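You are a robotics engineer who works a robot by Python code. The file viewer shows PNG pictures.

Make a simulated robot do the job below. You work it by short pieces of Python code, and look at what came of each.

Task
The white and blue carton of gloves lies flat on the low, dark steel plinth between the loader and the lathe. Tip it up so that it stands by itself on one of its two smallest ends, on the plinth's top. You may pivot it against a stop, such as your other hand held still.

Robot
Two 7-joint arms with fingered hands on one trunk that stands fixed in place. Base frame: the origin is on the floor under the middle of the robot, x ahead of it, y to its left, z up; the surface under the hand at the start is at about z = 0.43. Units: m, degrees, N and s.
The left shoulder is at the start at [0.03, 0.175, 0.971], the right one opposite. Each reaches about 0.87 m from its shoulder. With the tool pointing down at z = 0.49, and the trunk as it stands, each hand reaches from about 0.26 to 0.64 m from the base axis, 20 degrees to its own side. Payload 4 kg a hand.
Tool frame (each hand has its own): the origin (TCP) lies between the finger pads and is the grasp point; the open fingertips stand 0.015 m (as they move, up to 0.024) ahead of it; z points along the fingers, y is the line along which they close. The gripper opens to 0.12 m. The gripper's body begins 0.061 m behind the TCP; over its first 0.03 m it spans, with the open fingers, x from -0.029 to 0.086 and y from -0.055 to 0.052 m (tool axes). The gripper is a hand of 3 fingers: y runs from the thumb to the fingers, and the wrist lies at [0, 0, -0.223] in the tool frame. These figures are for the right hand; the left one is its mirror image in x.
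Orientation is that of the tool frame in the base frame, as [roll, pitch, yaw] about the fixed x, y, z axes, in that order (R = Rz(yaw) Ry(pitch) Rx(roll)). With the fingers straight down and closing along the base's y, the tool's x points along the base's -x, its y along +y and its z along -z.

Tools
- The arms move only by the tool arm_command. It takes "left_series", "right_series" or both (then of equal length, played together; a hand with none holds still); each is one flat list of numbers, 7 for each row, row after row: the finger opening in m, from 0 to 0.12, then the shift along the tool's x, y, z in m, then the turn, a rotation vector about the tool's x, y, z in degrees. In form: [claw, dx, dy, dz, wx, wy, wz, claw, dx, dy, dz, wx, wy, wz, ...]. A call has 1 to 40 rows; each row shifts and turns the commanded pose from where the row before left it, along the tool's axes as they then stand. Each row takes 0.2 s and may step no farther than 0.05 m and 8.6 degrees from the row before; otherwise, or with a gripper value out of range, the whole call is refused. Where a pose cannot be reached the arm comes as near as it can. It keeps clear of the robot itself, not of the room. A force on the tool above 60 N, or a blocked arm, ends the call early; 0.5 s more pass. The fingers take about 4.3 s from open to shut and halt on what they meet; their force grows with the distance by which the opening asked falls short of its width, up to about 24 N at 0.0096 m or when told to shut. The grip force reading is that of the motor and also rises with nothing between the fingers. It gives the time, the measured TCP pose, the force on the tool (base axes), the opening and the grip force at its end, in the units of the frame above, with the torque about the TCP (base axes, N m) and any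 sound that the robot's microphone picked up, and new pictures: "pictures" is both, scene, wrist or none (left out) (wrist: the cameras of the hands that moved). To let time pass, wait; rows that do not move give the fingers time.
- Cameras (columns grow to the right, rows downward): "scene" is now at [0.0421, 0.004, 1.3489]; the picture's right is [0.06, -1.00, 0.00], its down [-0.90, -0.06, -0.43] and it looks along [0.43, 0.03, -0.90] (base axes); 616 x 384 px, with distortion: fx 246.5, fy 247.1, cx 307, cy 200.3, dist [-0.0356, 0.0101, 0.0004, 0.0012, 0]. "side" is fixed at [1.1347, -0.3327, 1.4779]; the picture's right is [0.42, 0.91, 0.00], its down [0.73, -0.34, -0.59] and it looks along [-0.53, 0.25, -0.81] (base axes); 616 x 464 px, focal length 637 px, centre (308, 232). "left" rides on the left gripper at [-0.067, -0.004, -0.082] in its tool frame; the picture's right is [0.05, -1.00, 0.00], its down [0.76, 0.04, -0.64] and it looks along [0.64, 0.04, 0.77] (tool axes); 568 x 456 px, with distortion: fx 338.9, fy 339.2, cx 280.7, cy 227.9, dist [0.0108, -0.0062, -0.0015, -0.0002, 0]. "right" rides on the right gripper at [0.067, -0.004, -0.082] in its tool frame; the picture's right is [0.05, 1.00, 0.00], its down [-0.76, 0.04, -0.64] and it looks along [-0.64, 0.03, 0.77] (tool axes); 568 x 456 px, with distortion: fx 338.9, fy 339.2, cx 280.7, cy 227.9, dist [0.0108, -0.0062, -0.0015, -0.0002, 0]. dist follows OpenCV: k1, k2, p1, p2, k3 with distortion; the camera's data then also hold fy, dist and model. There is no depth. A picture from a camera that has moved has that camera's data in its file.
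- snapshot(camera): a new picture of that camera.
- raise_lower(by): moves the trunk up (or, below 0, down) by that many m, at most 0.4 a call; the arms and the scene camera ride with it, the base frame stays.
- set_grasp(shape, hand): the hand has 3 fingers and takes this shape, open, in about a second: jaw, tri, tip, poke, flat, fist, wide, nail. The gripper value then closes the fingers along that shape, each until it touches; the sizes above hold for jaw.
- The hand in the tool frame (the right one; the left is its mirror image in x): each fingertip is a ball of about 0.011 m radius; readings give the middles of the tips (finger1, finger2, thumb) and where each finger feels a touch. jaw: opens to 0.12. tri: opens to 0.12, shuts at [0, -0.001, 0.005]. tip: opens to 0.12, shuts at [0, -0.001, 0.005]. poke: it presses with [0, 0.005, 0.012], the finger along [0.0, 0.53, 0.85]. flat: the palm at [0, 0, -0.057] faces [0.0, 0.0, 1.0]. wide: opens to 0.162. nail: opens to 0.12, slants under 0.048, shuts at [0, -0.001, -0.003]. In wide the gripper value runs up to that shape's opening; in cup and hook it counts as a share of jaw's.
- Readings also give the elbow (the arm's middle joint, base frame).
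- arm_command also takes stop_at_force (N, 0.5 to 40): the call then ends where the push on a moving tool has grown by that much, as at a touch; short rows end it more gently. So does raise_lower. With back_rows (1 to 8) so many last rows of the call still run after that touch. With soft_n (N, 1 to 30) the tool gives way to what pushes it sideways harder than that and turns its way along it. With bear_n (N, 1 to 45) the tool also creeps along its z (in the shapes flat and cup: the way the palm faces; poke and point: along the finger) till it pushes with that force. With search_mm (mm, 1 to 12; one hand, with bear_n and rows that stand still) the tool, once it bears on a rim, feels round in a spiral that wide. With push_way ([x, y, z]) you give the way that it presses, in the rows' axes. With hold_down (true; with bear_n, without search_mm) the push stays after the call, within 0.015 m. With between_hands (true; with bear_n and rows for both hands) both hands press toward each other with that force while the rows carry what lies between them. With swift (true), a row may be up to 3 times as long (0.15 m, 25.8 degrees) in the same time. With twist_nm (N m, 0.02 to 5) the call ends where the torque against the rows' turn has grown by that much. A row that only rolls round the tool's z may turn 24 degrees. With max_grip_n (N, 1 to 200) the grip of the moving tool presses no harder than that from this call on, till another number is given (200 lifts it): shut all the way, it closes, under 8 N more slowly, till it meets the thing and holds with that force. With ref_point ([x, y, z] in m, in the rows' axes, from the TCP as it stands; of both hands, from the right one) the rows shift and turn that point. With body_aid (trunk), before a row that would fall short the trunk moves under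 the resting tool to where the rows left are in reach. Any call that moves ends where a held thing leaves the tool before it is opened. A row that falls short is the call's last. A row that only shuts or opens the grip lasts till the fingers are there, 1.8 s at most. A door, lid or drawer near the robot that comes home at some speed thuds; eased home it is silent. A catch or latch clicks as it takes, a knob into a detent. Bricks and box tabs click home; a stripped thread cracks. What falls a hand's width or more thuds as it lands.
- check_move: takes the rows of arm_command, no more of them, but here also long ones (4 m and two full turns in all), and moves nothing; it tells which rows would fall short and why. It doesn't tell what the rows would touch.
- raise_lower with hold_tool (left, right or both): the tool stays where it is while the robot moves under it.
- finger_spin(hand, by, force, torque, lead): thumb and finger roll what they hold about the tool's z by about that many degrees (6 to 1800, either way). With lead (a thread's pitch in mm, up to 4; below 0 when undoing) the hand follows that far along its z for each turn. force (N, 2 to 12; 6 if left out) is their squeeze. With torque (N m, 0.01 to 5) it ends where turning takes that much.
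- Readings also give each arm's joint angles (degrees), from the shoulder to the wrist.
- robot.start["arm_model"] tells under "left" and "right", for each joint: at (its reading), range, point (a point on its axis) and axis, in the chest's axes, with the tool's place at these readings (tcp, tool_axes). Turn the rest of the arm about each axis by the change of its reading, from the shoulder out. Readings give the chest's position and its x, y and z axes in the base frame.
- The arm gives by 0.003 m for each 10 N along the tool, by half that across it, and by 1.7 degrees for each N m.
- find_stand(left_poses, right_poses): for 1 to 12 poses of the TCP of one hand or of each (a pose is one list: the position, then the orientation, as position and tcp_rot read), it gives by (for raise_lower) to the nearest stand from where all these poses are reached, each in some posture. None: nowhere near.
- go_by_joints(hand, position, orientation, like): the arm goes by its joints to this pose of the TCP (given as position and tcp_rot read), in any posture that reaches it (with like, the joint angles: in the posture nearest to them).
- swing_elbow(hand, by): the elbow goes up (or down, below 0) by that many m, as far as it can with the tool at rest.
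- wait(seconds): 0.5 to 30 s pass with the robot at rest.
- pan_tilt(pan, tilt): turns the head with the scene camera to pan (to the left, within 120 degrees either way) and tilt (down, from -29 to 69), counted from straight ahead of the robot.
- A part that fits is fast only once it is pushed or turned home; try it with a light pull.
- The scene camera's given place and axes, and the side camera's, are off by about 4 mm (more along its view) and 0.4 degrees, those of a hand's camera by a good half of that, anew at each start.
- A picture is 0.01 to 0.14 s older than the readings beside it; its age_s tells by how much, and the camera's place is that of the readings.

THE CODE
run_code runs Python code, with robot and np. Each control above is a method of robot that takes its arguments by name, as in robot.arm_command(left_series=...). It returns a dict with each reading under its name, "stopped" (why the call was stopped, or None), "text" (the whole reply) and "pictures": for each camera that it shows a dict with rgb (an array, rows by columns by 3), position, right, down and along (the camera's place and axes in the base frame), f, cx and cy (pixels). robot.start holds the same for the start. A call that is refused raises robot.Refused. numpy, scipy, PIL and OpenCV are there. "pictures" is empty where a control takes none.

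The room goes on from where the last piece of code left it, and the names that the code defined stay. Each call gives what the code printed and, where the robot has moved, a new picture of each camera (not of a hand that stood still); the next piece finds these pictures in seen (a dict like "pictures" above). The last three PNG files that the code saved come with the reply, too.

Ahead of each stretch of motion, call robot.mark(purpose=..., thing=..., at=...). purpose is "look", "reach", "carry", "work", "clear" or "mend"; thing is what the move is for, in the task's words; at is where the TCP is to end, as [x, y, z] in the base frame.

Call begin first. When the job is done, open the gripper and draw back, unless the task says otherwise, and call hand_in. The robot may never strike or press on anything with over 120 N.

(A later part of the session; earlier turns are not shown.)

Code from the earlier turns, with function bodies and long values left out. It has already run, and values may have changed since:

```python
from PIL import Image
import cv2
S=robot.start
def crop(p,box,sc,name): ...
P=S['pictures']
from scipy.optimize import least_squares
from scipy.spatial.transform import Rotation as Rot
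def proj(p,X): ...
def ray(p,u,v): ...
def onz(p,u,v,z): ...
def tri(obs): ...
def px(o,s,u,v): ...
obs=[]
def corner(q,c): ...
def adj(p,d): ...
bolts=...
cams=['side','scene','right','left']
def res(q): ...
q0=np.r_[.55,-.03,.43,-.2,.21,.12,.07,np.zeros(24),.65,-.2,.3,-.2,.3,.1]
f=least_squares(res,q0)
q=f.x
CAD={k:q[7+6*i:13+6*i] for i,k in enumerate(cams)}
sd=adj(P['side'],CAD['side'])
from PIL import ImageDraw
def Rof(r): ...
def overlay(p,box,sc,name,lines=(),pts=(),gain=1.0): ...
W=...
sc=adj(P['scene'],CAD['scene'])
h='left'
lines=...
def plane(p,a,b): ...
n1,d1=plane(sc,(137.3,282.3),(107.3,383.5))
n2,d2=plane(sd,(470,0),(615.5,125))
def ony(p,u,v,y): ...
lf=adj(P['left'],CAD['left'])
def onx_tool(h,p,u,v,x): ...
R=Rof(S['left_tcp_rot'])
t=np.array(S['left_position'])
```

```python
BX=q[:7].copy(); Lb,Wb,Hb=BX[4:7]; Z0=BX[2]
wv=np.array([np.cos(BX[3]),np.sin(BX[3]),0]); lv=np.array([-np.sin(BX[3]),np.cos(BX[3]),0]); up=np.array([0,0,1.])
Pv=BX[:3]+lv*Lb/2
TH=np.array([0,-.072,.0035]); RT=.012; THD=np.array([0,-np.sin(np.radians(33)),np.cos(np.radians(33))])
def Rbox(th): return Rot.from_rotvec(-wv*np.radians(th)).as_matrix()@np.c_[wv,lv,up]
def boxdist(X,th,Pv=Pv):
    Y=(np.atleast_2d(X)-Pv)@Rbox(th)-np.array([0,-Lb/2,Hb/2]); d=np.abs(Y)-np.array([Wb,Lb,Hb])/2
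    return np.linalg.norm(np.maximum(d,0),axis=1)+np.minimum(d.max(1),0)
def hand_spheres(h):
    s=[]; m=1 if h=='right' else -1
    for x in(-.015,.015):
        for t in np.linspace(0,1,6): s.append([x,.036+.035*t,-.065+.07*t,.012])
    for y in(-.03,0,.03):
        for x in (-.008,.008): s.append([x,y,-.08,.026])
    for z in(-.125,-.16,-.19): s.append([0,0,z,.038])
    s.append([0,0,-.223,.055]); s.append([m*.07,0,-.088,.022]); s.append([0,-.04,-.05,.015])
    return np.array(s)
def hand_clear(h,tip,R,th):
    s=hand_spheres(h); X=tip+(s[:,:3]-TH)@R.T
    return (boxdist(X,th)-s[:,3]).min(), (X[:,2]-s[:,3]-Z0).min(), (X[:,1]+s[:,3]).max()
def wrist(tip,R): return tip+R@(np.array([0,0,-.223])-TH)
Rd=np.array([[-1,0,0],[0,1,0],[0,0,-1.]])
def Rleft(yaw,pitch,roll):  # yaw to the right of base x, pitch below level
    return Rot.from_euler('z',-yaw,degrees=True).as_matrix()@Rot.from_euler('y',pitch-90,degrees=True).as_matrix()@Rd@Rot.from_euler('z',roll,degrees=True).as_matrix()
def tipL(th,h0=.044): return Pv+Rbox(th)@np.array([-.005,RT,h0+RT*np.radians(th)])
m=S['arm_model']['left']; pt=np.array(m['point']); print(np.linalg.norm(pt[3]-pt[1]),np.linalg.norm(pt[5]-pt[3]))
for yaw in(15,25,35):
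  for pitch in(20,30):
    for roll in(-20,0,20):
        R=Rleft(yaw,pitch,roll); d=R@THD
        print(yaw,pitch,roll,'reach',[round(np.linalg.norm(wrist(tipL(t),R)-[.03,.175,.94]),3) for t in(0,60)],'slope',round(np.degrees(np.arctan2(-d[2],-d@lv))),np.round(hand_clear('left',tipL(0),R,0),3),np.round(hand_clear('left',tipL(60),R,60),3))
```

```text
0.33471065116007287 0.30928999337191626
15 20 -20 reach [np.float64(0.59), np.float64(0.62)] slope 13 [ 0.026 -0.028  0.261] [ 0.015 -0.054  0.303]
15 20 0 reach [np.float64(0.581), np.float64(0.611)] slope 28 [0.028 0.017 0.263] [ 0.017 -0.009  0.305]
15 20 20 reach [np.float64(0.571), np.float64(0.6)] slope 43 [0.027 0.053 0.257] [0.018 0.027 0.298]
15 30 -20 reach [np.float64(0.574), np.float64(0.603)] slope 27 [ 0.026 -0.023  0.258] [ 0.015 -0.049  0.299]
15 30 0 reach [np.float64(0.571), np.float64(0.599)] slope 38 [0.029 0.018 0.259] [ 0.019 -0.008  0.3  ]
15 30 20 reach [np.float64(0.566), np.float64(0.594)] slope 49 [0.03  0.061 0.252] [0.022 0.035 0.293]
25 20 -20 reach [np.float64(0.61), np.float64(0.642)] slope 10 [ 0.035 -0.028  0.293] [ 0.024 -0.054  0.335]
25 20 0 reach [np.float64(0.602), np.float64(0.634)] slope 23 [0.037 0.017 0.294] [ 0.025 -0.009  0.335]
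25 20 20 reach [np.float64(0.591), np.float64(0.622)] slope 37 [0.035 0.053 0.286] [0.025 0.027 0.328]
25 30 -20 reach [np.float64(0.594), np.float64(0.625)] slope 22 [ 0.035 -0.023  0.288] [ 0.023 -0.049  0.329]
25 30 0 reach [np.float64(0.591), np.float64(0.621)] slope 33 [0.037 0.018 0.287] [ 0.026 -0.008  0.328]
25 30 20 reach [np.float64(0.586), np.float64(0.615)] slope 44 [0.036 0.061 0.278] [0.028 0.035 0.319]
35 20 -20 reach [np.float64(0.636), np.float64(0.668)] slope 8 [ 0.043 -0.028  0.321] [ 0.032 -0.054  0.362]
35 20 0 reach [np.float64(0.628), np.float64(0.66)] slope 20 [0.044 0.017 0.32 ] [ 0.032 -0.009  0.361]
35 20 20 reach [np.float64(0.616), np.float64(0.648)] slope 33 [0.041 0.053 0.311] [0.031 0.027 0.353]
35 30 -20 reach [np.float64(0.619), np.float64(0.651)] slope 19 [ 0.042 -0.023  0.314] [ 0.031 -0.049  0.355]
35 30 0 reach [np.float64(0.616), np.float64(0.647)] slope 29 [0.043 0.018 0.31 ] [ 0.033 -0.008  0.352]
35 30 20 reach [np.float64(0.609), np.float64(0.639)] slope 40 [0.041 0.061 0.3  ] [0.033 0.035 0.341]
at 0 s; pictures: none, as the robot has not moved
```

```python
from scipy.spatial.transform import Slerp
def Rright(pitch,fwd):
    return Rot.from_euler('z',BX[3]).as_matrix()@Rot.from_euler('x',90-pitch,degrees=True).as_matrix()@Rot.from_euler('y',-fwd,degrees=True).as_matrix()@Rd
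RL=Rleft(21,25,11)
def RR(th): return Rright(38+20*th/90,15+12*th/90)
def roll_path(Rf,c0,n,ths,th0=0):
    # centre of the thumb's ball in the carton's frame, rolling without slip; n: face normal (carton frame)
    c=np.array(c0,float); out=[]; t=th0
    for T in ths:
        for a,b in zip(np.linspace(t,T,6)[:-1],np.linspace(t,T,6)[1:]):
            A=Rbox(a).T@Rf(a); B=Rbox(b).T@Rf(b)
            c=c+np.cross(Rot.from_matrix(B@A.T).as_rotvec(),RT*np.array(n))
        t=T; out.append(c.copy())
    return out
def rows(start,poses,claw=.12):
    p,R=start; o=[]
    for p2,R2 in poses:
        o+=[claw]+list(R.T@(p2-p))+list(np.degrees(Rot.from_matrix(R.T@R2).as_rotvec())); p,R=p2,R2
    return [float(v) for v in o]
def pose_tip(tip,R): return (tip-R@TH,R)
def meas(r,h): return (np.array(r[h+'_position']),Rof(r[h+'_tcp_rot']))
def ease(n): 
    s=np.arange(1,n+1)/n; return s*s*(3-2*s)
def curve(start,ctrl,tip,R,n):
    t0=start[0]+start[1]@TH; sl=Slerp([0,1],Rot.from_matrix([start[1],R]))
    return [pose_tip((1-s)**2*t0+2*s*(1-s)*ctrl+s*s*tip,sl(s).as_matrix()) for s in ease(n)]
cL0=np.array([-.003,RT,.043]); cR0=np.array([0,-Lb-RT,.045])
tL=Pv+Rbox(0)@cL0+lv*.009; tR=Pv+Rbox(0)@cR0-lv*.012
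CM={h:meas(S,h) for h in('left','right')}
apL=curve(CM['left'],tL+lv*.035+up*.08-wv*.03,tL,RL,15); apR=curve(CM['right'],tR-lv*.05+up*.07-wv*.03,tR,RR(0),15)
for h,ap in(('left',apL),('right',apR)):
    print(h,[round(float(boxdist(p+R@TH,0)[0]-RT),3) for p,R in ap],np.round(np.min([hand_clear(h,p+R@TH,R,0)[:2] for p,R in ap],0),3))
ths=np.arange(0,91,10.)
cR=roll_path(RR,cR0,[0,-1,0],ths); cL=roll_path(lambda t:RL,cL0,[0,1,0],ths)
aR=[pose_tip(Pv+Rbox(t)@c,RR(t)) for t,c in zip(ths,cR)]
aL=[pose_tip(Pv+Rbox(min(t,60))@cL[min(i,6)],RL) for i,t in enumerate(ths)]
for i,t in enumerate(ths):
    a=aR[i][0]+aR[i][1]@TH; b=aL[i][0]+RL@TH
    print(t,cR[i],a,round(np.linalg.norm(wrist(a,RR(t))-[.03,-.175,.971]),3),np.round(hand_clear('right',a,RR(t),t)[0],3),'|',cL[i],b,round(np.linalg.norm(wrist(b,RL)-[.03,.175,.971]),3))
print(hand_clear('left',aL[6][0]+RL@TH,RL,60))
r=robot.check_move(left_series=rows(CM['left'],apL+aL),right_series=rows(CM['right'],apR+aR)); print(r['text'])
```

```text
left [0.212, 0.199, 0.179, 0.155, 0.128, 0.101, 0.077, 0.058, 0.041, 0.028, 0.019, 0.015, 0.012, 0.01, 0.009] [0.042 0.042]
right [0.242, 0.229, 0.21, 0.186, 0.159, 0.132, 0.107, 0.083, 0.062, 0.045, 0.031, 0.023, 0.017, 0.013, 0.012] [0.044 0.087]
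0.0 [ 0.     -0.2225  0.045 ] [ 0.5899 -0.1433  0.476 ] 0.563 0.036 | [-0.003  0.012  0.043] [0.651  0.0831 0.474 ] 0.604
10.0 [-0.0002 -0.2225  0.0434] [ 0.5927 -0.1328  0.5124] 0.54 0.038 | [-0.003   0.012   0.0451] [0.6531 0.0905 0.4734] 0.607
20.0 [-0.0005 -0.2225  0.0417] [ 0.597  -0.1165  0.5464] 0.523 0.039 | [-0.003   0.012   0.0472] [0.6552 0.0979 0.4713] 0.61
30.0 [-0.0007 -0.2225  0.0401] [ 0.6028 -0.0951  0.577 ] 0.512 0.042 | [-0.003   0.012   0.0493] [0.6573 0.1053 0.4677] 0.615
40.0 [-0.001  -0.2225  0.0385] [ 0.6099 -0.0692  0.6035] 0.507 0.044 | [-0.003   0.012   0.0514] [0.6593 0.1122 0.4627] 0.621
50.0 [-0.0013 -0.2225  0.0369] [ 0.6181 -0.0393  0.6252] 0.511 0.047 | [-0.003   0.012   0.0535] [0.661  0.1184 0.4562] 0.627
60.0 [-0.0016 -0.2225  0.0352] [ 0.6271 -0.0065  0.6413] 0.521 0.051 | [-0.003   0.012   0.0556] [0.6625 0.1236 0.4484] 0.634
70.0 [-0.0018 -0.2225  0.0336] [0.6367 0.0284 0.6516] 0.538 0.053 | [-0.003   0.012   0.0577] [0.6625 0.1236 0.4484] 0.634
80.0 [-0.0021 -0.2225  0.032 ] [0.6466 0.0644 0.6557] 0.56 0.054 | [-0.003   0.012   0.0598] [0.6625 0.1236 0.4484] 0.634
90.0 [-0.0024 -0.2225  0.0303] [0.6566 0.1006 0.6535] 0.587 0.054 | [-0.003   0.012   0.0618] [0.6625 0.1236 0.4484] 0.634
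(np.float64(0.022536412872180396), np.float64(0.01614133766780873), np.float64(0.3161010509633044))
every row is in reach
left fingertips at the last pose, as now bent (base frame): [[0.729, 0.247, 0.486], [0.719, 0.256, 0.459], [0.661, 0.125, 0.449]]
right fingertips at the last pose, as now bent (base frame): [[0.678, 0.224, 0.724], [0.701, 0.21, 0.735], [0.656, 0.101, 0.656]]
at 0 s; pictures: scene, side
```

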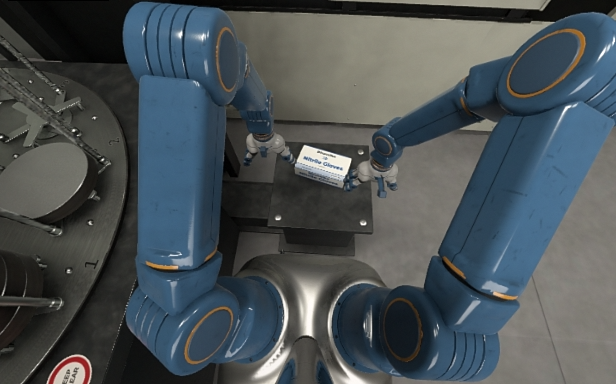

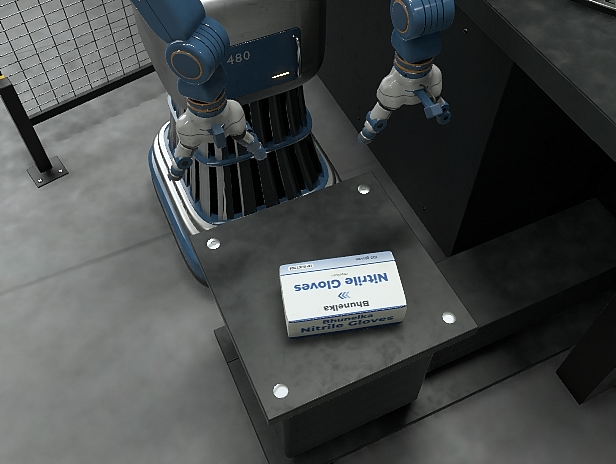

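```python
def show(r):
    print('t',r['time'],'stopped',r['stopped'],'chest',r.get('chest position'))
    for h in('left','right'):
        p,R=meas(r,h); ft=np.array(r[h+'_fingertips'][2]); tip=p+R@ft; B=Rbox(0)
        print(h,'tip(w,l,up)',B.T@(tip-Pv),'F',B.T@np.array(r[h+'_contact_force']),'M',r[h+'_moment'],'thumb',ft,'err',B.T@(p-CM[h][0]),np.round(np.degrees(B.T@Rot.from_matrix(R@CM[h][1].T).as_rotvec()),2))
    for k in r:
        if k not in S and k!='pictures': print(k,r[k])
def go(L=None,Rr=None,**kw):
    a={}
    if L: a['left_series']=rows(CM['left'],L)
    if Rr: a['right_series']=rows(CM['right'],Rr)
    r=robot.arm_command(**a,**kw)
    if L: CM['left']=L[-1]
    if Rr: CM['right']=Rr[-1]
    show(r); return r
robot.mark(purpose='reach',thing='carton of gloves',at=[float(v) for v in apR[-1][0]])
r1=go(apL,apR,pictures='both'); print(r1['text'])
def boxlines(th,Pv_=None):
    Pv_=Pv if Pv_ is None else Pv_
    c=lambda i,j,k:Pv_+Rbox(th)@np.array([Wb*(i-.5),-Lb*j,Hb*k]); o=[]
    for a in(0,1):
        for b in(0,1): o+=[([c(0,a,b),c(1,a,b)],'red'),([c(a,0,b),c(a,1,b)],'red'),([c(a,b,0),c(a,b,1)],'red')]
    return o
pc=r1['pictures']
overlay(adj(pc['side'],CAD['side']),(180,120,540,400),3,'side.png',boxlines(0))
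for h in('left','right'): overlay(adj(pc[h],CAD[h]*0),(0,0,568,456),2,h+'.png',boxlines(0),gain=1.3)
```

```text
t 3.6 stopped None chest [0.0011, -0.0004, 0.9713]
left tip(w,l,up) [-0.0042  0.0223  0.0425] F [-0.2354 -1.0023  0.2   ] M [-0.01, -0.04, -0.01] thumb [ 0.     -0.072   0.0036] err [-0.0013  0.0013 -0.0006] [-0.05  0.06 -0.04]
right tip(w,l,up) [-0.     -0.2353  0.0464] F [1.209  0.1351 0.3   ] M [0.01, -0.02, 0.0] thumb [-0.0003 -0.0719  0.0032] err [-0.0005 -0.0004  0.0009] [-0.18 -0.1   0.24]
left joints allow a turn about the tool's z of [290.0, -130.0]
right joints allow a turn about the tool's z of [340.0, -100.0]
time: 3.6
left_position: [0.6804, 0.1584, 0.4874]
left_tcp_rot: [157.9, 62.8, 134.4]
left_contact_force: [-0.5, -0.9, 0.2]
left_moment: [-0.01, -0.04, -0.01]
left_opening: 0.1199
left_gripper_force: 0.1
left_shape: jaw
left_fingertips: [[-0.0147, 0.071, 0.0053], [0.0152, 0.0714, 0.0051], [0.0, -0.072, 0.0036]]
left_joint angles: [26.8, 100.6, 9.7, 51.5, -55.2, -33.5, 76.3]
left_elbow: [0.319, 0.273, 0.8322]
right_position: [0.5965, -0.1148, 0.5358]
right_tcp_rot: [127.2, 9.3, 152.5]
right_contact_force: [1.2, -0.2, 0.3]
right_moment: [0.01, -0.02, 0.0]
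right_opening: 0.12
right_gripper_force: 0.0
right_shape: jaw
right_fingertips: [[0.0155, 0.0698, 0.0049], [-0.0147, 0.0702, 0.0052], [-0.0003, -0.0719, 0.0032]]
right_joint angles: [51.0, 96.9, 50.7, 71.6, -41.2, 19.5, -88.2]
right_elbow: [0.2601, -0.3748, 0.8317]
left joints allow a turn about the tool's z of: [290.0, -130.0]
right joints allow a turn about the tool's z of: [340.0, -100.0]
trunk travel left (down, up): [-0.033, 0.507]
chest position: [0.0011, -0.0004, 0.9713]
chest axes: [[1.0, -0.0002, -0.0005], [0.0002, 1.0, 0.0], [0.0005, 0.0, 1.0]]
head pan, tilt: [3.7, 64.7]
Traceback (most recent call last):
  File "code7", line 26, in <module>
    overlay(adj(pc['side'],CAD['side']),(180,120,540,400),3,'side.png',boxlines(0))
                ~~^^^^^^^^
KeyError: 'side'
at 4 s; pictures: scene, right, left, side
```

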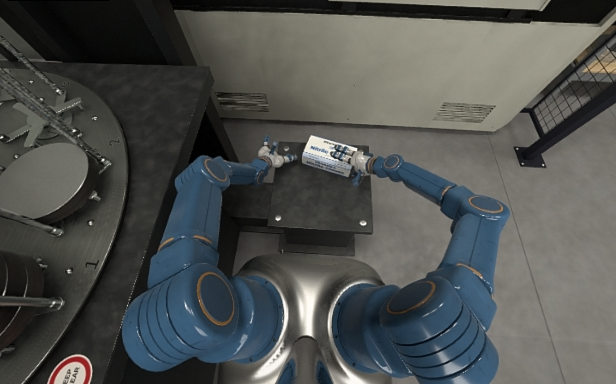

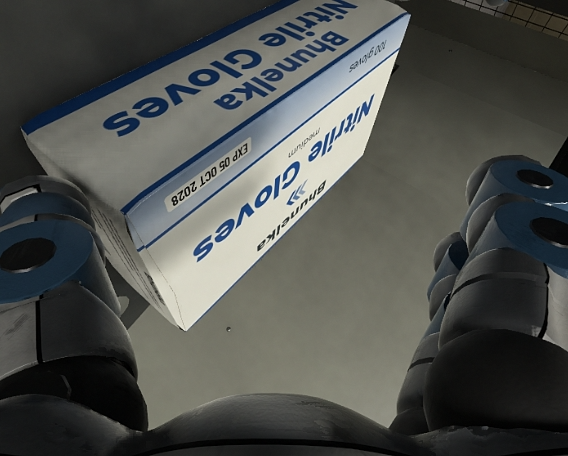

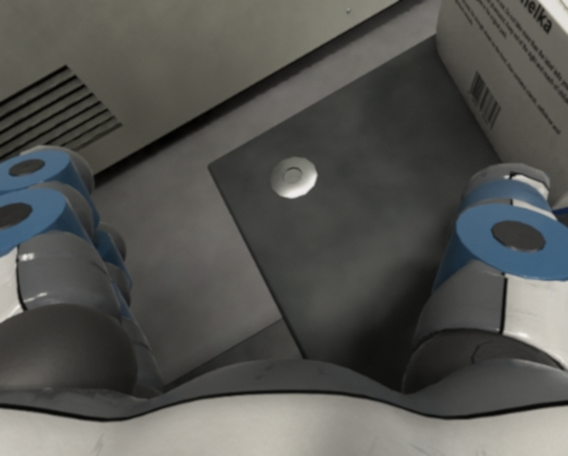

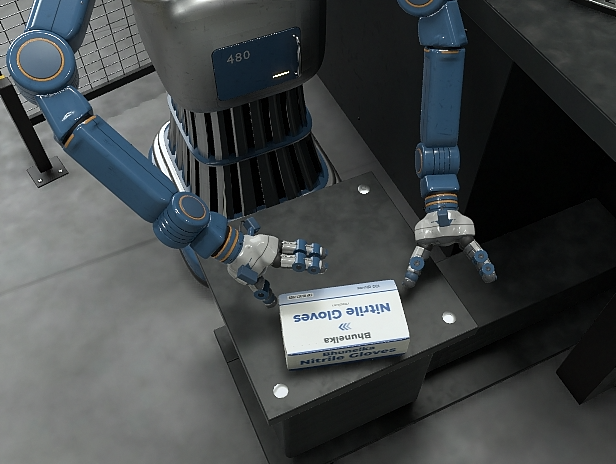

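```python
P1=dict(seen)
overlay(adj(P1['side'],CAD['side']),(250,250,440,390),6,'side.png',boxlines(0))
overlay(P1['right'],(0,0,450,360),3,'right.png',gain=1.5)
overlay(P1['left'],(250,0,568,260),4,'left.png',gain=1.5)
s2=robot.snapshot(camera='side'); print(s2['text']); print(np.abs(s2['pictures']['side']['rgb'].astype(int)-P1['side']['rgb'])[270:380,270:420].mean())
```

```text
taken
0.7925656565656566
at 4 s; pictures: side.png, right.png, left.png
```

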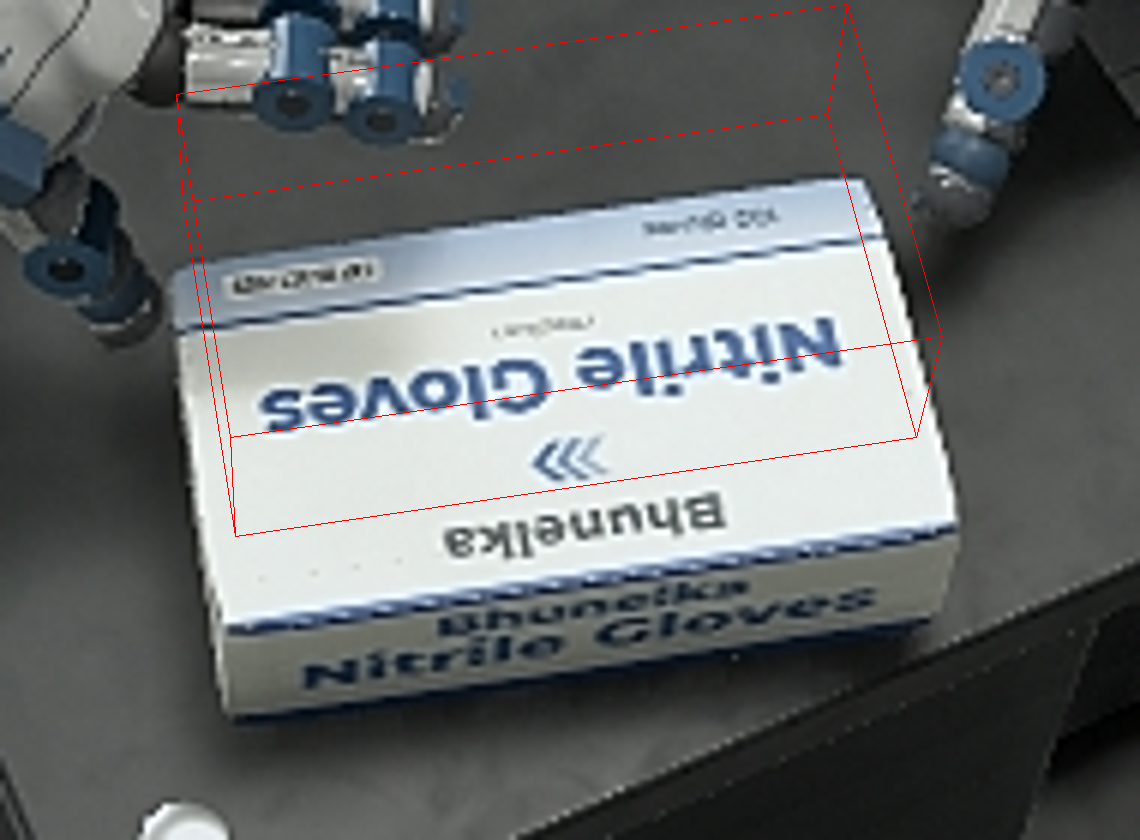

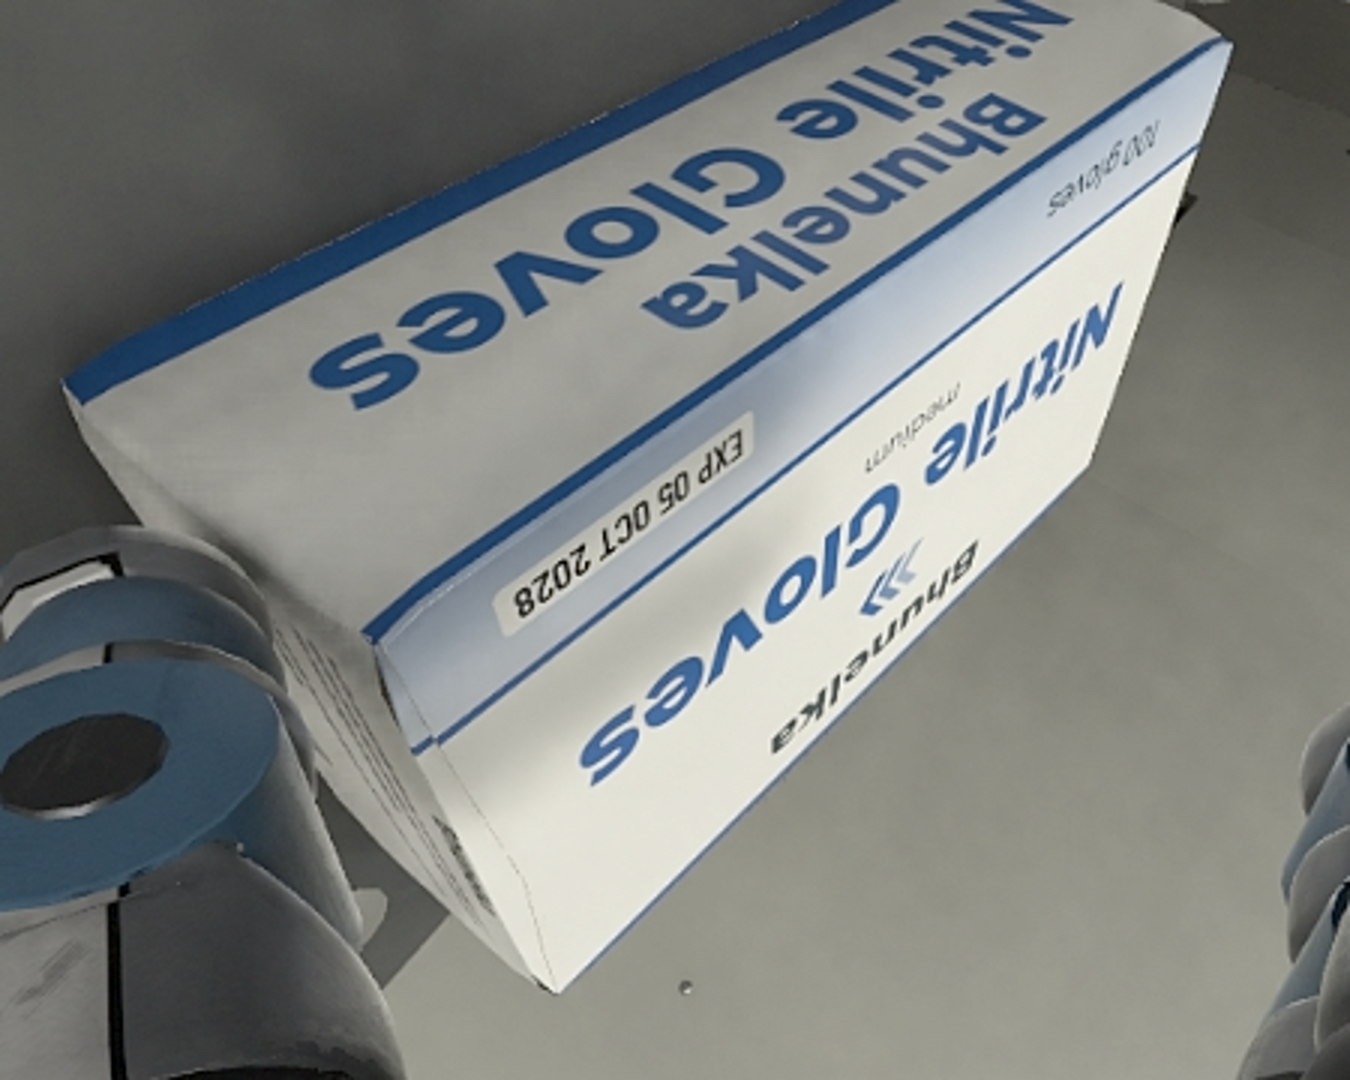

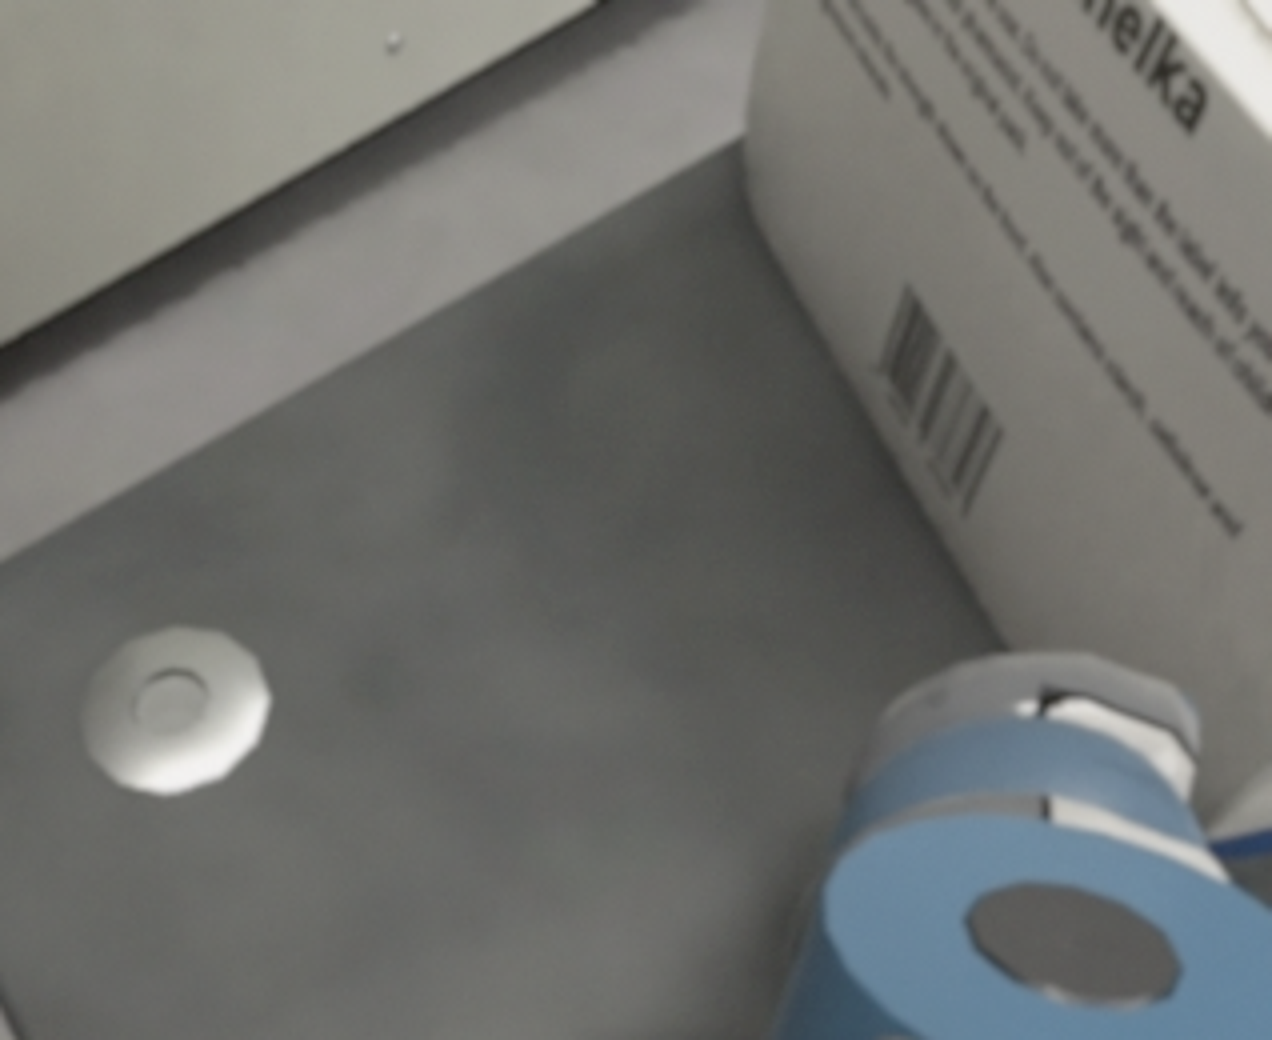

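```python
def adjl(p,d):
    A=np.c_[p['right'],p['down'],p['along']]; return adj(p,np.r_[A@d[:3],A@d[3:]])
obs2=[]
for c,uv in [((-1,-1,1),(168,272)),((1,-1,1),(860,176)),((1,1,1),(961,530)),((-1,1,1),(222,634)),((-1,1,0),(228,727)),((1,1,0),(938,628))]: obs2.append(('side',c,px((250,250),6,*uv),.7))
for c,uv in [((-1,-1,0),(58,380)),((-1,-1,1),(370,638)),((-1,1,1),(553,997)),((1,1,1),(1092,466)),((1,-1,1),(1235,38))]: obs2.append(('right',c,px((0,0),3,*uv),2.5))
bolts2=[bolts[0],bolts[1],bolts[2]]
def res2(q):
    D={k:q[7+6*i:13+6*i] for i,k in enumerate(cams)}
    C={k:adjl(P[k],D[k]) for k in cams}; C1={k:adjl(P1[k],D[k]) for k in cams}
    r=[]
    q2=q[:7].copy(); q2[[0,1,3]]=q[39:42]
    for k,c,uv,s in obs2: r+=list((proj(C1[k],corner(q2,c))[0]-uv)/s)
    X=np.array([q[37],q[38],q[2]+.002])
    r+=list(proj(C1['left'],X)[0]-px((250,0),4,176,709))+list(proj(C1['side'],X)[0]-(448.7,317.8))
    for k,c,uv in obs: r+=list((proj(C[k],corner(q,c))[0]-uv)/0.7)
    for j,b in enumerate(bolts):
        X=np.array([q[31+2*j],q[32+2*j],q[2]+0.002])
        for k,u,v in b: r+=list((proj(C[k],X)[0]-(u,v))/1.0)
    # thumbs seen by the side camera
    for h,uv in(('left',(955,195)),('right',(125,312))):
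        p,R=meas(r1,h); r+=list((proj(C1['side'],p+R@TH)[0]-px((250,250),6,*uv))/1.0)
    for i,k in enumerate(cams):
        s=1 if i<2 else .6
        r+=list(q[7+6*i:10+6*i]/(np.array([.0025,.0025,.004])*s))+list(q[10+6*i:13+6*i]/(np.radians(.3)*s))
    return np.array(r)
f2=least_squares(res2,np.r_[BX,np.zeros(24),q[31:37],.735,.137,.68,-.05,BX[3]]); g=f2.x
print(g[:7],g[31:39],g[39:],np.degrees(g[41])); print(f2.fun[:26],f2.fun[-28:-24]); print(np.sqrt(np.diag(np.linalg.inv(f2.jac.T@f2.jac)))[[2,4,5,6,39,40,41]])
CAD={k:g[7+6*i:13+6*i] for i,k in enumerate(cams)}; print(CAD)
B2=g[:7].copy(); B2[[0,1,3]]=g[39:42]
for c in [(-1,-1,0),(-1,1,0),(1,1,0),(1,-1,0)]: print(c,corner(B2,c))
```

```text
[ 0.6194 -0.0297  0.4319 -0.2741  0.2107  0.1185  0.0636] [ 0.7305 -0.1997  0.3906 -0.2003  0.3945  0.1397  0.7304  0.1389] [ 0.6755 -0.056  -0.2791] -15.989259280931392
[ 0.3359 -0.4682  0.9858  0.232  -0.0363 -0.0525  0.2057  0.2658  0.2151  0.4952 -1.1154 -0.2481 -0.1605 -0.2066 -0.2211  0.3839  0.4195  0.0399
 -0.5427  0.1522  0.0359 -0.4462 -0.0911 -0.4165 -0.0891 -1.42  ] [-0.0323 -0.7991 -0.3164 -0.3427]
[0.0013 0.0009 0.0007 0.0008 0.0011 0.0008 0.0045]
{'side': array([-0.0001,  0.0007,  0.0006, -0.0012, -0.0015, -0.0011]), 'scene': array([ 0.0008,  0.0004, -0.0001, -0.0028,  0.0033, -0.0003]), 'right': array([ 0.0016, -0.0006, -0.0031,  0.0017,  0.0036, -0.0005]), 'left': array([ 0.0002, -0.0008,  0.    , -0.0003,  0.0006,  0.0002])}
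(-1, -1, 0) [ 0.5895 -0.1409  0.4319]
(-1, 1, 0) [ 0.7035 -0.1736  0.4319]
(1, 1, 0) [0.7615 0.029  0.4319]
(1, -1, 0) [0.6476 0.0616 0.4319]
at 4 s; pictures: none, as the robot has not moved
```

```python
BX=B2.copy(); Lb,Wb,Hb=BX[4:7]; Z0=BX[2]=0.4315
wv=np.array([np.cos(BX[3]),np.sin(BX[3]),0]); lv=np.array([-np.sin(BX[3]),np.cos(BX[3]),0]); Pv=BX[:3]+lv*Lb/2
def boxdist(X,th):
    Y=(np.atleast_2d(X)-Pv)@Rbox(th)-np.array([0,-Lb/2,Hb/2]); d=np.abs(Y)-np.array([Wb,Lb,Hb])/2
    return np.linalg.norm(np.maximum(d,0),axis=1)+np.minimum(d.max(1),0)
show(r1)
for a in[(21,25,11),(14,27,9),(10,28,8),(10,25,10),(6,28,8)]:
    R=Rleft(*a); d=R@THD; t=Pv+Rbox(0)@np.array([-.004,RT,.043])
    print(a,np.linalg.norm(wrist(t,R)-[.03,.175,.971]),np.linalg.norm(wrist(tipL(60)-wv*.07,R)-[.03,.175,.971]),np.degrees(np.arctan2(-d[2],-d@lv)),np.degrees(np.arcsin(-d@lv)),np.round(hand_clear('left',tipL(60),R,60),3))
RL1=Rleft(9,28,9)
tL=Pv+Rbox(0)@np.array([-.003,RT-.003,.0435]); tR=Pv+Rbox(0)@np.array([-.001,-Lb-RT+.002,.044])
def curve3(start,c1,c2,tip,R,n):
    t0=start[0]+start[1]@TH; sl=Slerp([0,1],Rot.from_matrix([start[1],R]))
    return [pose_tip((1-s)**3*t0+3*s*(1-s)**2*(t0+c1)+3*s*s*(1-s)*(tip+c2)+s**3*tip,sl(s).as_matrix()) for s in ease(n)]
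bL=curve3(CM['left'],wv*.04,lv*.016,tL,RL1,9); bR=curve3(CM['right'],wv*.035-lv*.009,-lv*.014,tR,RR(0),9)
for h,ap in(('left',bL),('right',bR)):
    print(h,[np.round(Rbox(0).T@(p+R@TH-Pv),3)[0] for p,R in ap],[round(float(boxdist(p+R@TH,0)[0]-RT),4) for p,R in ap])
print(robot.check_move(left_series=rows(CM['left'],bL),right_series=rows(CM['right'],bR))['text'])
```

```text
t 3.6 stopped None chest [0.0011, -0.0004, 0.9713]
left tip(w,l,up) [-0.0631  0.0319  0.042 ] F [-0.2327 -1.0029  0.2   ] M [-0.01, -0.04, -0.01] thumb [ 0.     -0.072   0.0036] err [-0.0013  0.0013 -0.0006] [-0.05  0.06 -0.04]
right tip(w,l,up) [-0.0583 -0.2258  0.0459] F [1.2087 0.1383 0.3   ] M [0.01, -0.02, 0.0] thumb [-0.0003 -0.0719  0.0032] err [-0.0005 -0.0004  0.0009] [-0.18 -0.1   0.24]
left joints allow a turn about the tool's z of [290.0, -130.0]
right joints allow a turn about the tool's z of [340.0, -100.0]
(21, 25, 11) 0.6438219715783163 0.6213867868090526 37.00929340750551 36.52273758816244 [0.023 0.017 0.292]
(14, 27, 9) 0.6305074582722515 0.6064781781061592 41.67412205200165 30.864738522515296 [0.018 0.012 0.271]
(10, 28, 8) 0.6242476536603809 0.5991964926232403 44.86452537548159 27.570663373077007 [0.016 0.01  0.259]
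(10, 25, 10) 0.6255469900017575 0.6013752754640792 43.842974630770264 27.277319064168424 [0.015 0.014 0.259]
(6, 28, 8) 0.6192593798933821 0.5933332064018334 48.40742787433126 24.134816274421116 [0.013 0.01  0.254]
left [np.float64(-0.058), np.float64(-0.048), np.float64(-0.035), np.float64(-0.023), np.float64(-0.013), np.float64(-0.007), np.float64(-0.004), np.float64(-0.003), np.float64(-0.003)] [0.0186, 0.0183, 0.0174, 0.0153, 0.0119, 0.0074, 0.0026, -0.0014, -0.003]
right [np.float64(-0.055), np.float64(-0.046), np.float64(-0.034), np.float64(-0.022), np.float64(-0.012), np.float64(-0.005), np.float64(-0.002), np.float64(-0.001), np.float64(-0.001)] [0.0031, 0.0052, 0.0074, 0.0087, 0.0083, 0.006, 0.0026, -0.0006, -0.002]
every row is in reach
left fingertips at the last pose, as now bent (base frame): [[0.744, 0.19, 0.507], [0.731, 0.197, 0.481], [0.703, 0.056, 0.475]]
right fingertips at the last pose, as now bent (base frame): [[0.654, -0.074, 0.586], [0.68, -0.088, 0.59], [0.642, -0.167, 0.477]]
at 4 s; pictures: scene, side
```

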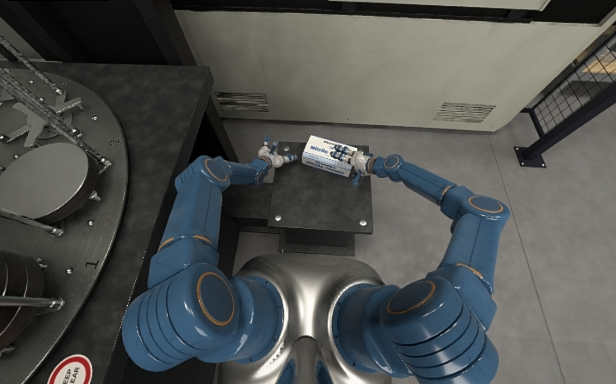

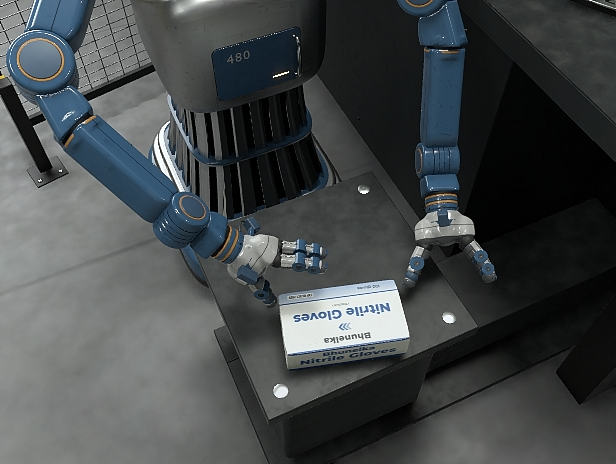

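```python
robot.mark(purpose='reach',thing='carton of gloves',at=[float(v) for v in bR[-1][0]])
r2=go(bL+[bL[-1]]*2,bR+[bR[-1]]*2); print(r2['text'])
def sideview(th,box=(200,120,520,400),sc_=4):
    p=robot.snapshot(camera='side')['pictures']['side']; overlay(adjl(p,CAD['side']),box,sc_,'side.png',boxlines(th)); return p
sideview(0);
```

```text
t 6.3 stopped None chest [0.0012, -0.0004, 0.9713]
left tip(w,l,up) [-0.0017  0.014   0.0446] F [-0.0995  4.3405  0.5   ] M [0.04, 0.02, 0.06] thumb [-0.0002 -0.0706  0.0041] err [0.0007 0.0035 0.0011] [0.07 0.09 0.03]
right tip(w,l,up) [-0.0006 -0.2223  0.0444] F [-0.479  -2.3218  0.7   ] M [-0.15, 0.06, -0.02] thumb [-0.0002 -0.0721  0.0031] err [ 0.0003 -0.0011  0.0002] [-0.1   0.3   0.39]
left_mean force [0.27, 2.9, 0.48]
left_touch [None, None, [-0.0068, -0.0833, 0.0096]]
right_mean force [-0.71, -2.17, 0.32]
right_touch [None, None, [0.0025, -0.0671, 0.0098]]
left joints allow a turn about the tool's z of [290.0, -170.0]
right joints allow a turn about the tool's z of [310.0, -80.0]
time: 6.3
left_position: [0.7191, 0.1279, 0.4877]
left_tcp_rot: [163.5, 60.6, 152.3]
left_contact_force: [1.1, 4.2, 0.5]
left_mean force: [0.27, 2.9, 0.48]
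left_moment: [0.04, 0.02, 0.06]
left_opening: 0.1197
left_gripper_force: 0.1
left_shape: jaw
left_fingertips: [[-0.0147, 0.071, 0.0053], [0.0152, 0.0714, 0.0051], [-0.0002, -0.0706, 0.0041]]
left_touch: [-, -, [-0.0068, -0.0833, 0.0096]]
left_joint angles: [18.2, 106.1, 12.3, 42.1, -23.7, -27.5, 59.4]
left_elbow: [0.3273, 0.215, 0.8251]
right_position: [0.6534, -0.1274, 0.5345]
right_tcp_rot: [127.2, 8.9, 152.5]
right_contact_force: [-1.1, -2.1, 0.7]
right_mean force: [-0.71, -2.17, 0.32]
right_moment: [-0.15, 0.06, -0.02]
right_opening: 0.1197
right_gripper_force: 0.1
right_shape: jaw
right_fingertips: [[0.0155, 0.0698, 0.0049], [-0.0147, 0.0702, 0.0052], [-0.0002, -0.0721, 0.0031]]
right_touch: [-, -, [0.0025, -0.0671, 0.0098]]
right_joint angles: [42.9, 103.3, 59.1, 49.2, -38.0, 32.7, -95.8]
right_elbow: [0.2865, -0.3234, 0.8165]
left joints allow a turn about the tool's z of: [290.0, -170.0]
right joints allow a turn about the tool's z of: [310.0, -80.0]
trunk travel left (down, up): [-0.033, 0.507]
chest position: [0.0012, -0.0004, 0.9713]
chest axes: [[1.0, -0.0001, -0.0005], [0.0001, 1.0, 0.0], [0.0005, 0.0, 1.0]]
head pan, tilt: [3.7, 64.7]
at 6 s; pictures: scene, right, left, side, side.png
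```

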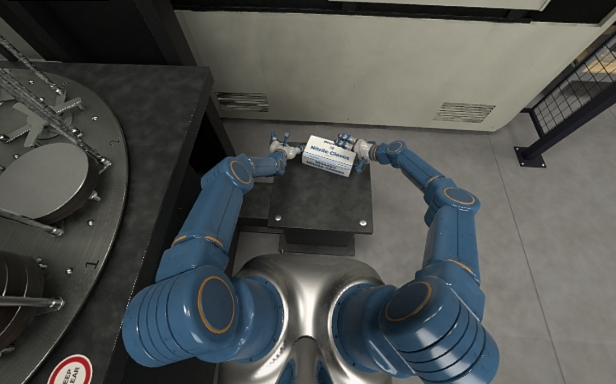

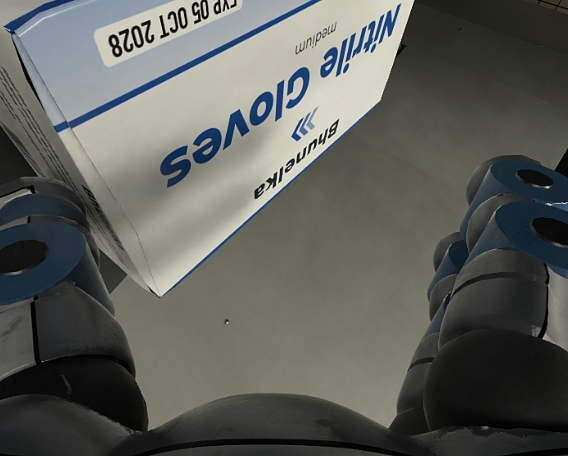

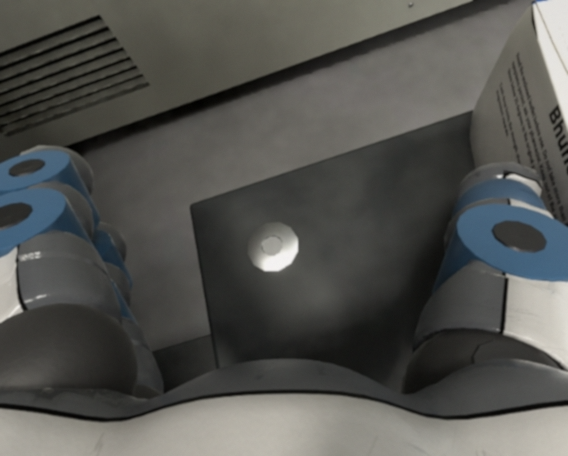

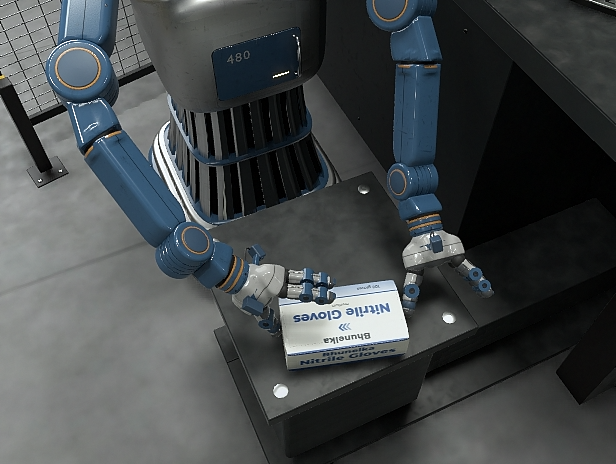

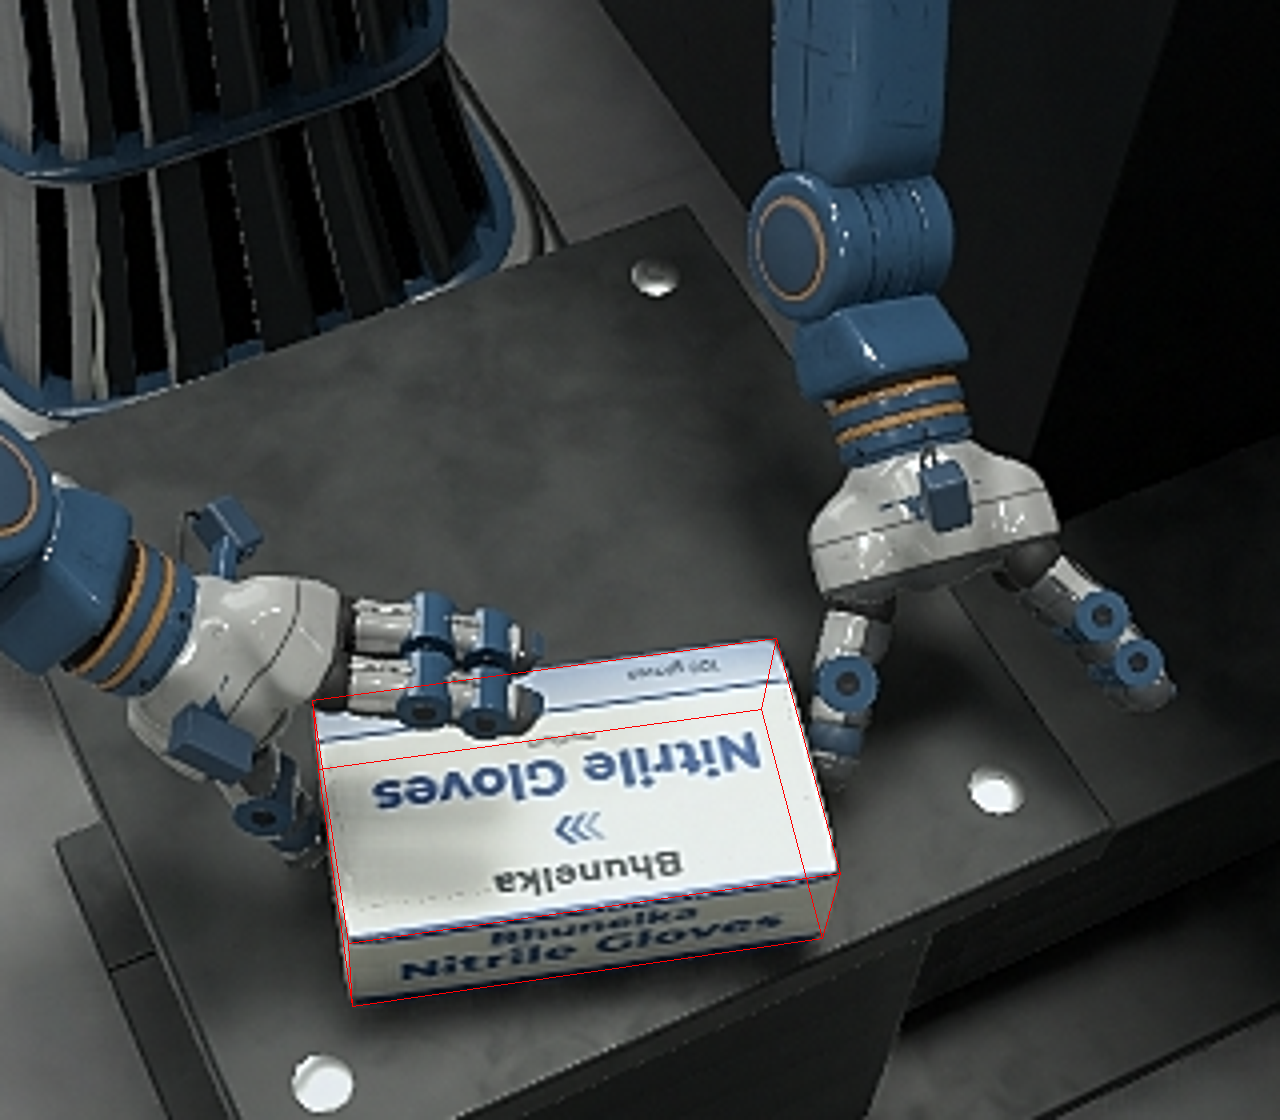

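```python
def tipcmd(h): return CM[h][0]+CM[h][1]@TH
tL0,tR0=tipcmd('left'),tipcmd('right')
sl=Slerp([0,1],Rot.from_matrix([RL1,RL]))
rollL=np.cross(Rot.from_matrix(RL@RL1.T).as_rotvec(),RT*lv); print(rollL@Rbox(0))
L=[pose_tip(tL0-lv*.0035*s,RL1) for s in(.5,1)]; Rr=[pose_tip(tR0+lv*.002*s,RR(0)) for s in(.5,1)]
for s in ease(8):
    L.append(pose_tip(tL0-lv*.0035+(rollL-wv*.07-up*.0007)*s,sl(s).as_matrix())); Rr.append(pose_tip(tR0+lv*.002-wv*.07*s,RR(0)))
robot.mark(purpose='work',thing='carton of gloves',at=[float(v) for v in Rr[-1][0]])
Pv=Pv-wv*.07
r3=go(L+[L[-1]]*2,Rr+[Rr[-1]]*2)
sideview(0);
```

```text
[0.0027 0.     0.0004]
t 9.2 stopped None chest [0.0012, -0.0004, 0.9713]
left tip(w,l,up) [0.0019 0.0174 0.0446] F [0.2311 3.1869 0.4   ] M [-0.06, 0.02, 0.02] thumb [ 0.     -0.0623  0.0052] err [-0.001   0.0026  0.0006] [0.12 0.08 0.13]
right tip(w,l,up) [-0.0035 -0.2199  0.0459] F [-0.3694 -1.9783 -1.1   ] M [-0.14, 0.01, 0.0] thumb [ 0.0002 -0.0716  0.0037] err [-0.0022 -0.0013  0.0015] [-0.33  0.14 -0.05]
left_mean force [1.41, 2.61, 0.4]
left_touch [None, None, [-0.0073, -0.0733, 0.0127]]
right_mean force [-0.68, -3.08, -0.96]
right_touch [None, None, [0.0019, -0.0653, 0.0106]]
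left joints allow a turn about the tool's z of [290.0, -170.0]
right joints allow a turn about the tool's z of [340.0, -100.0]
at 9 s; pictures: scene, right, left, side, side.png
```

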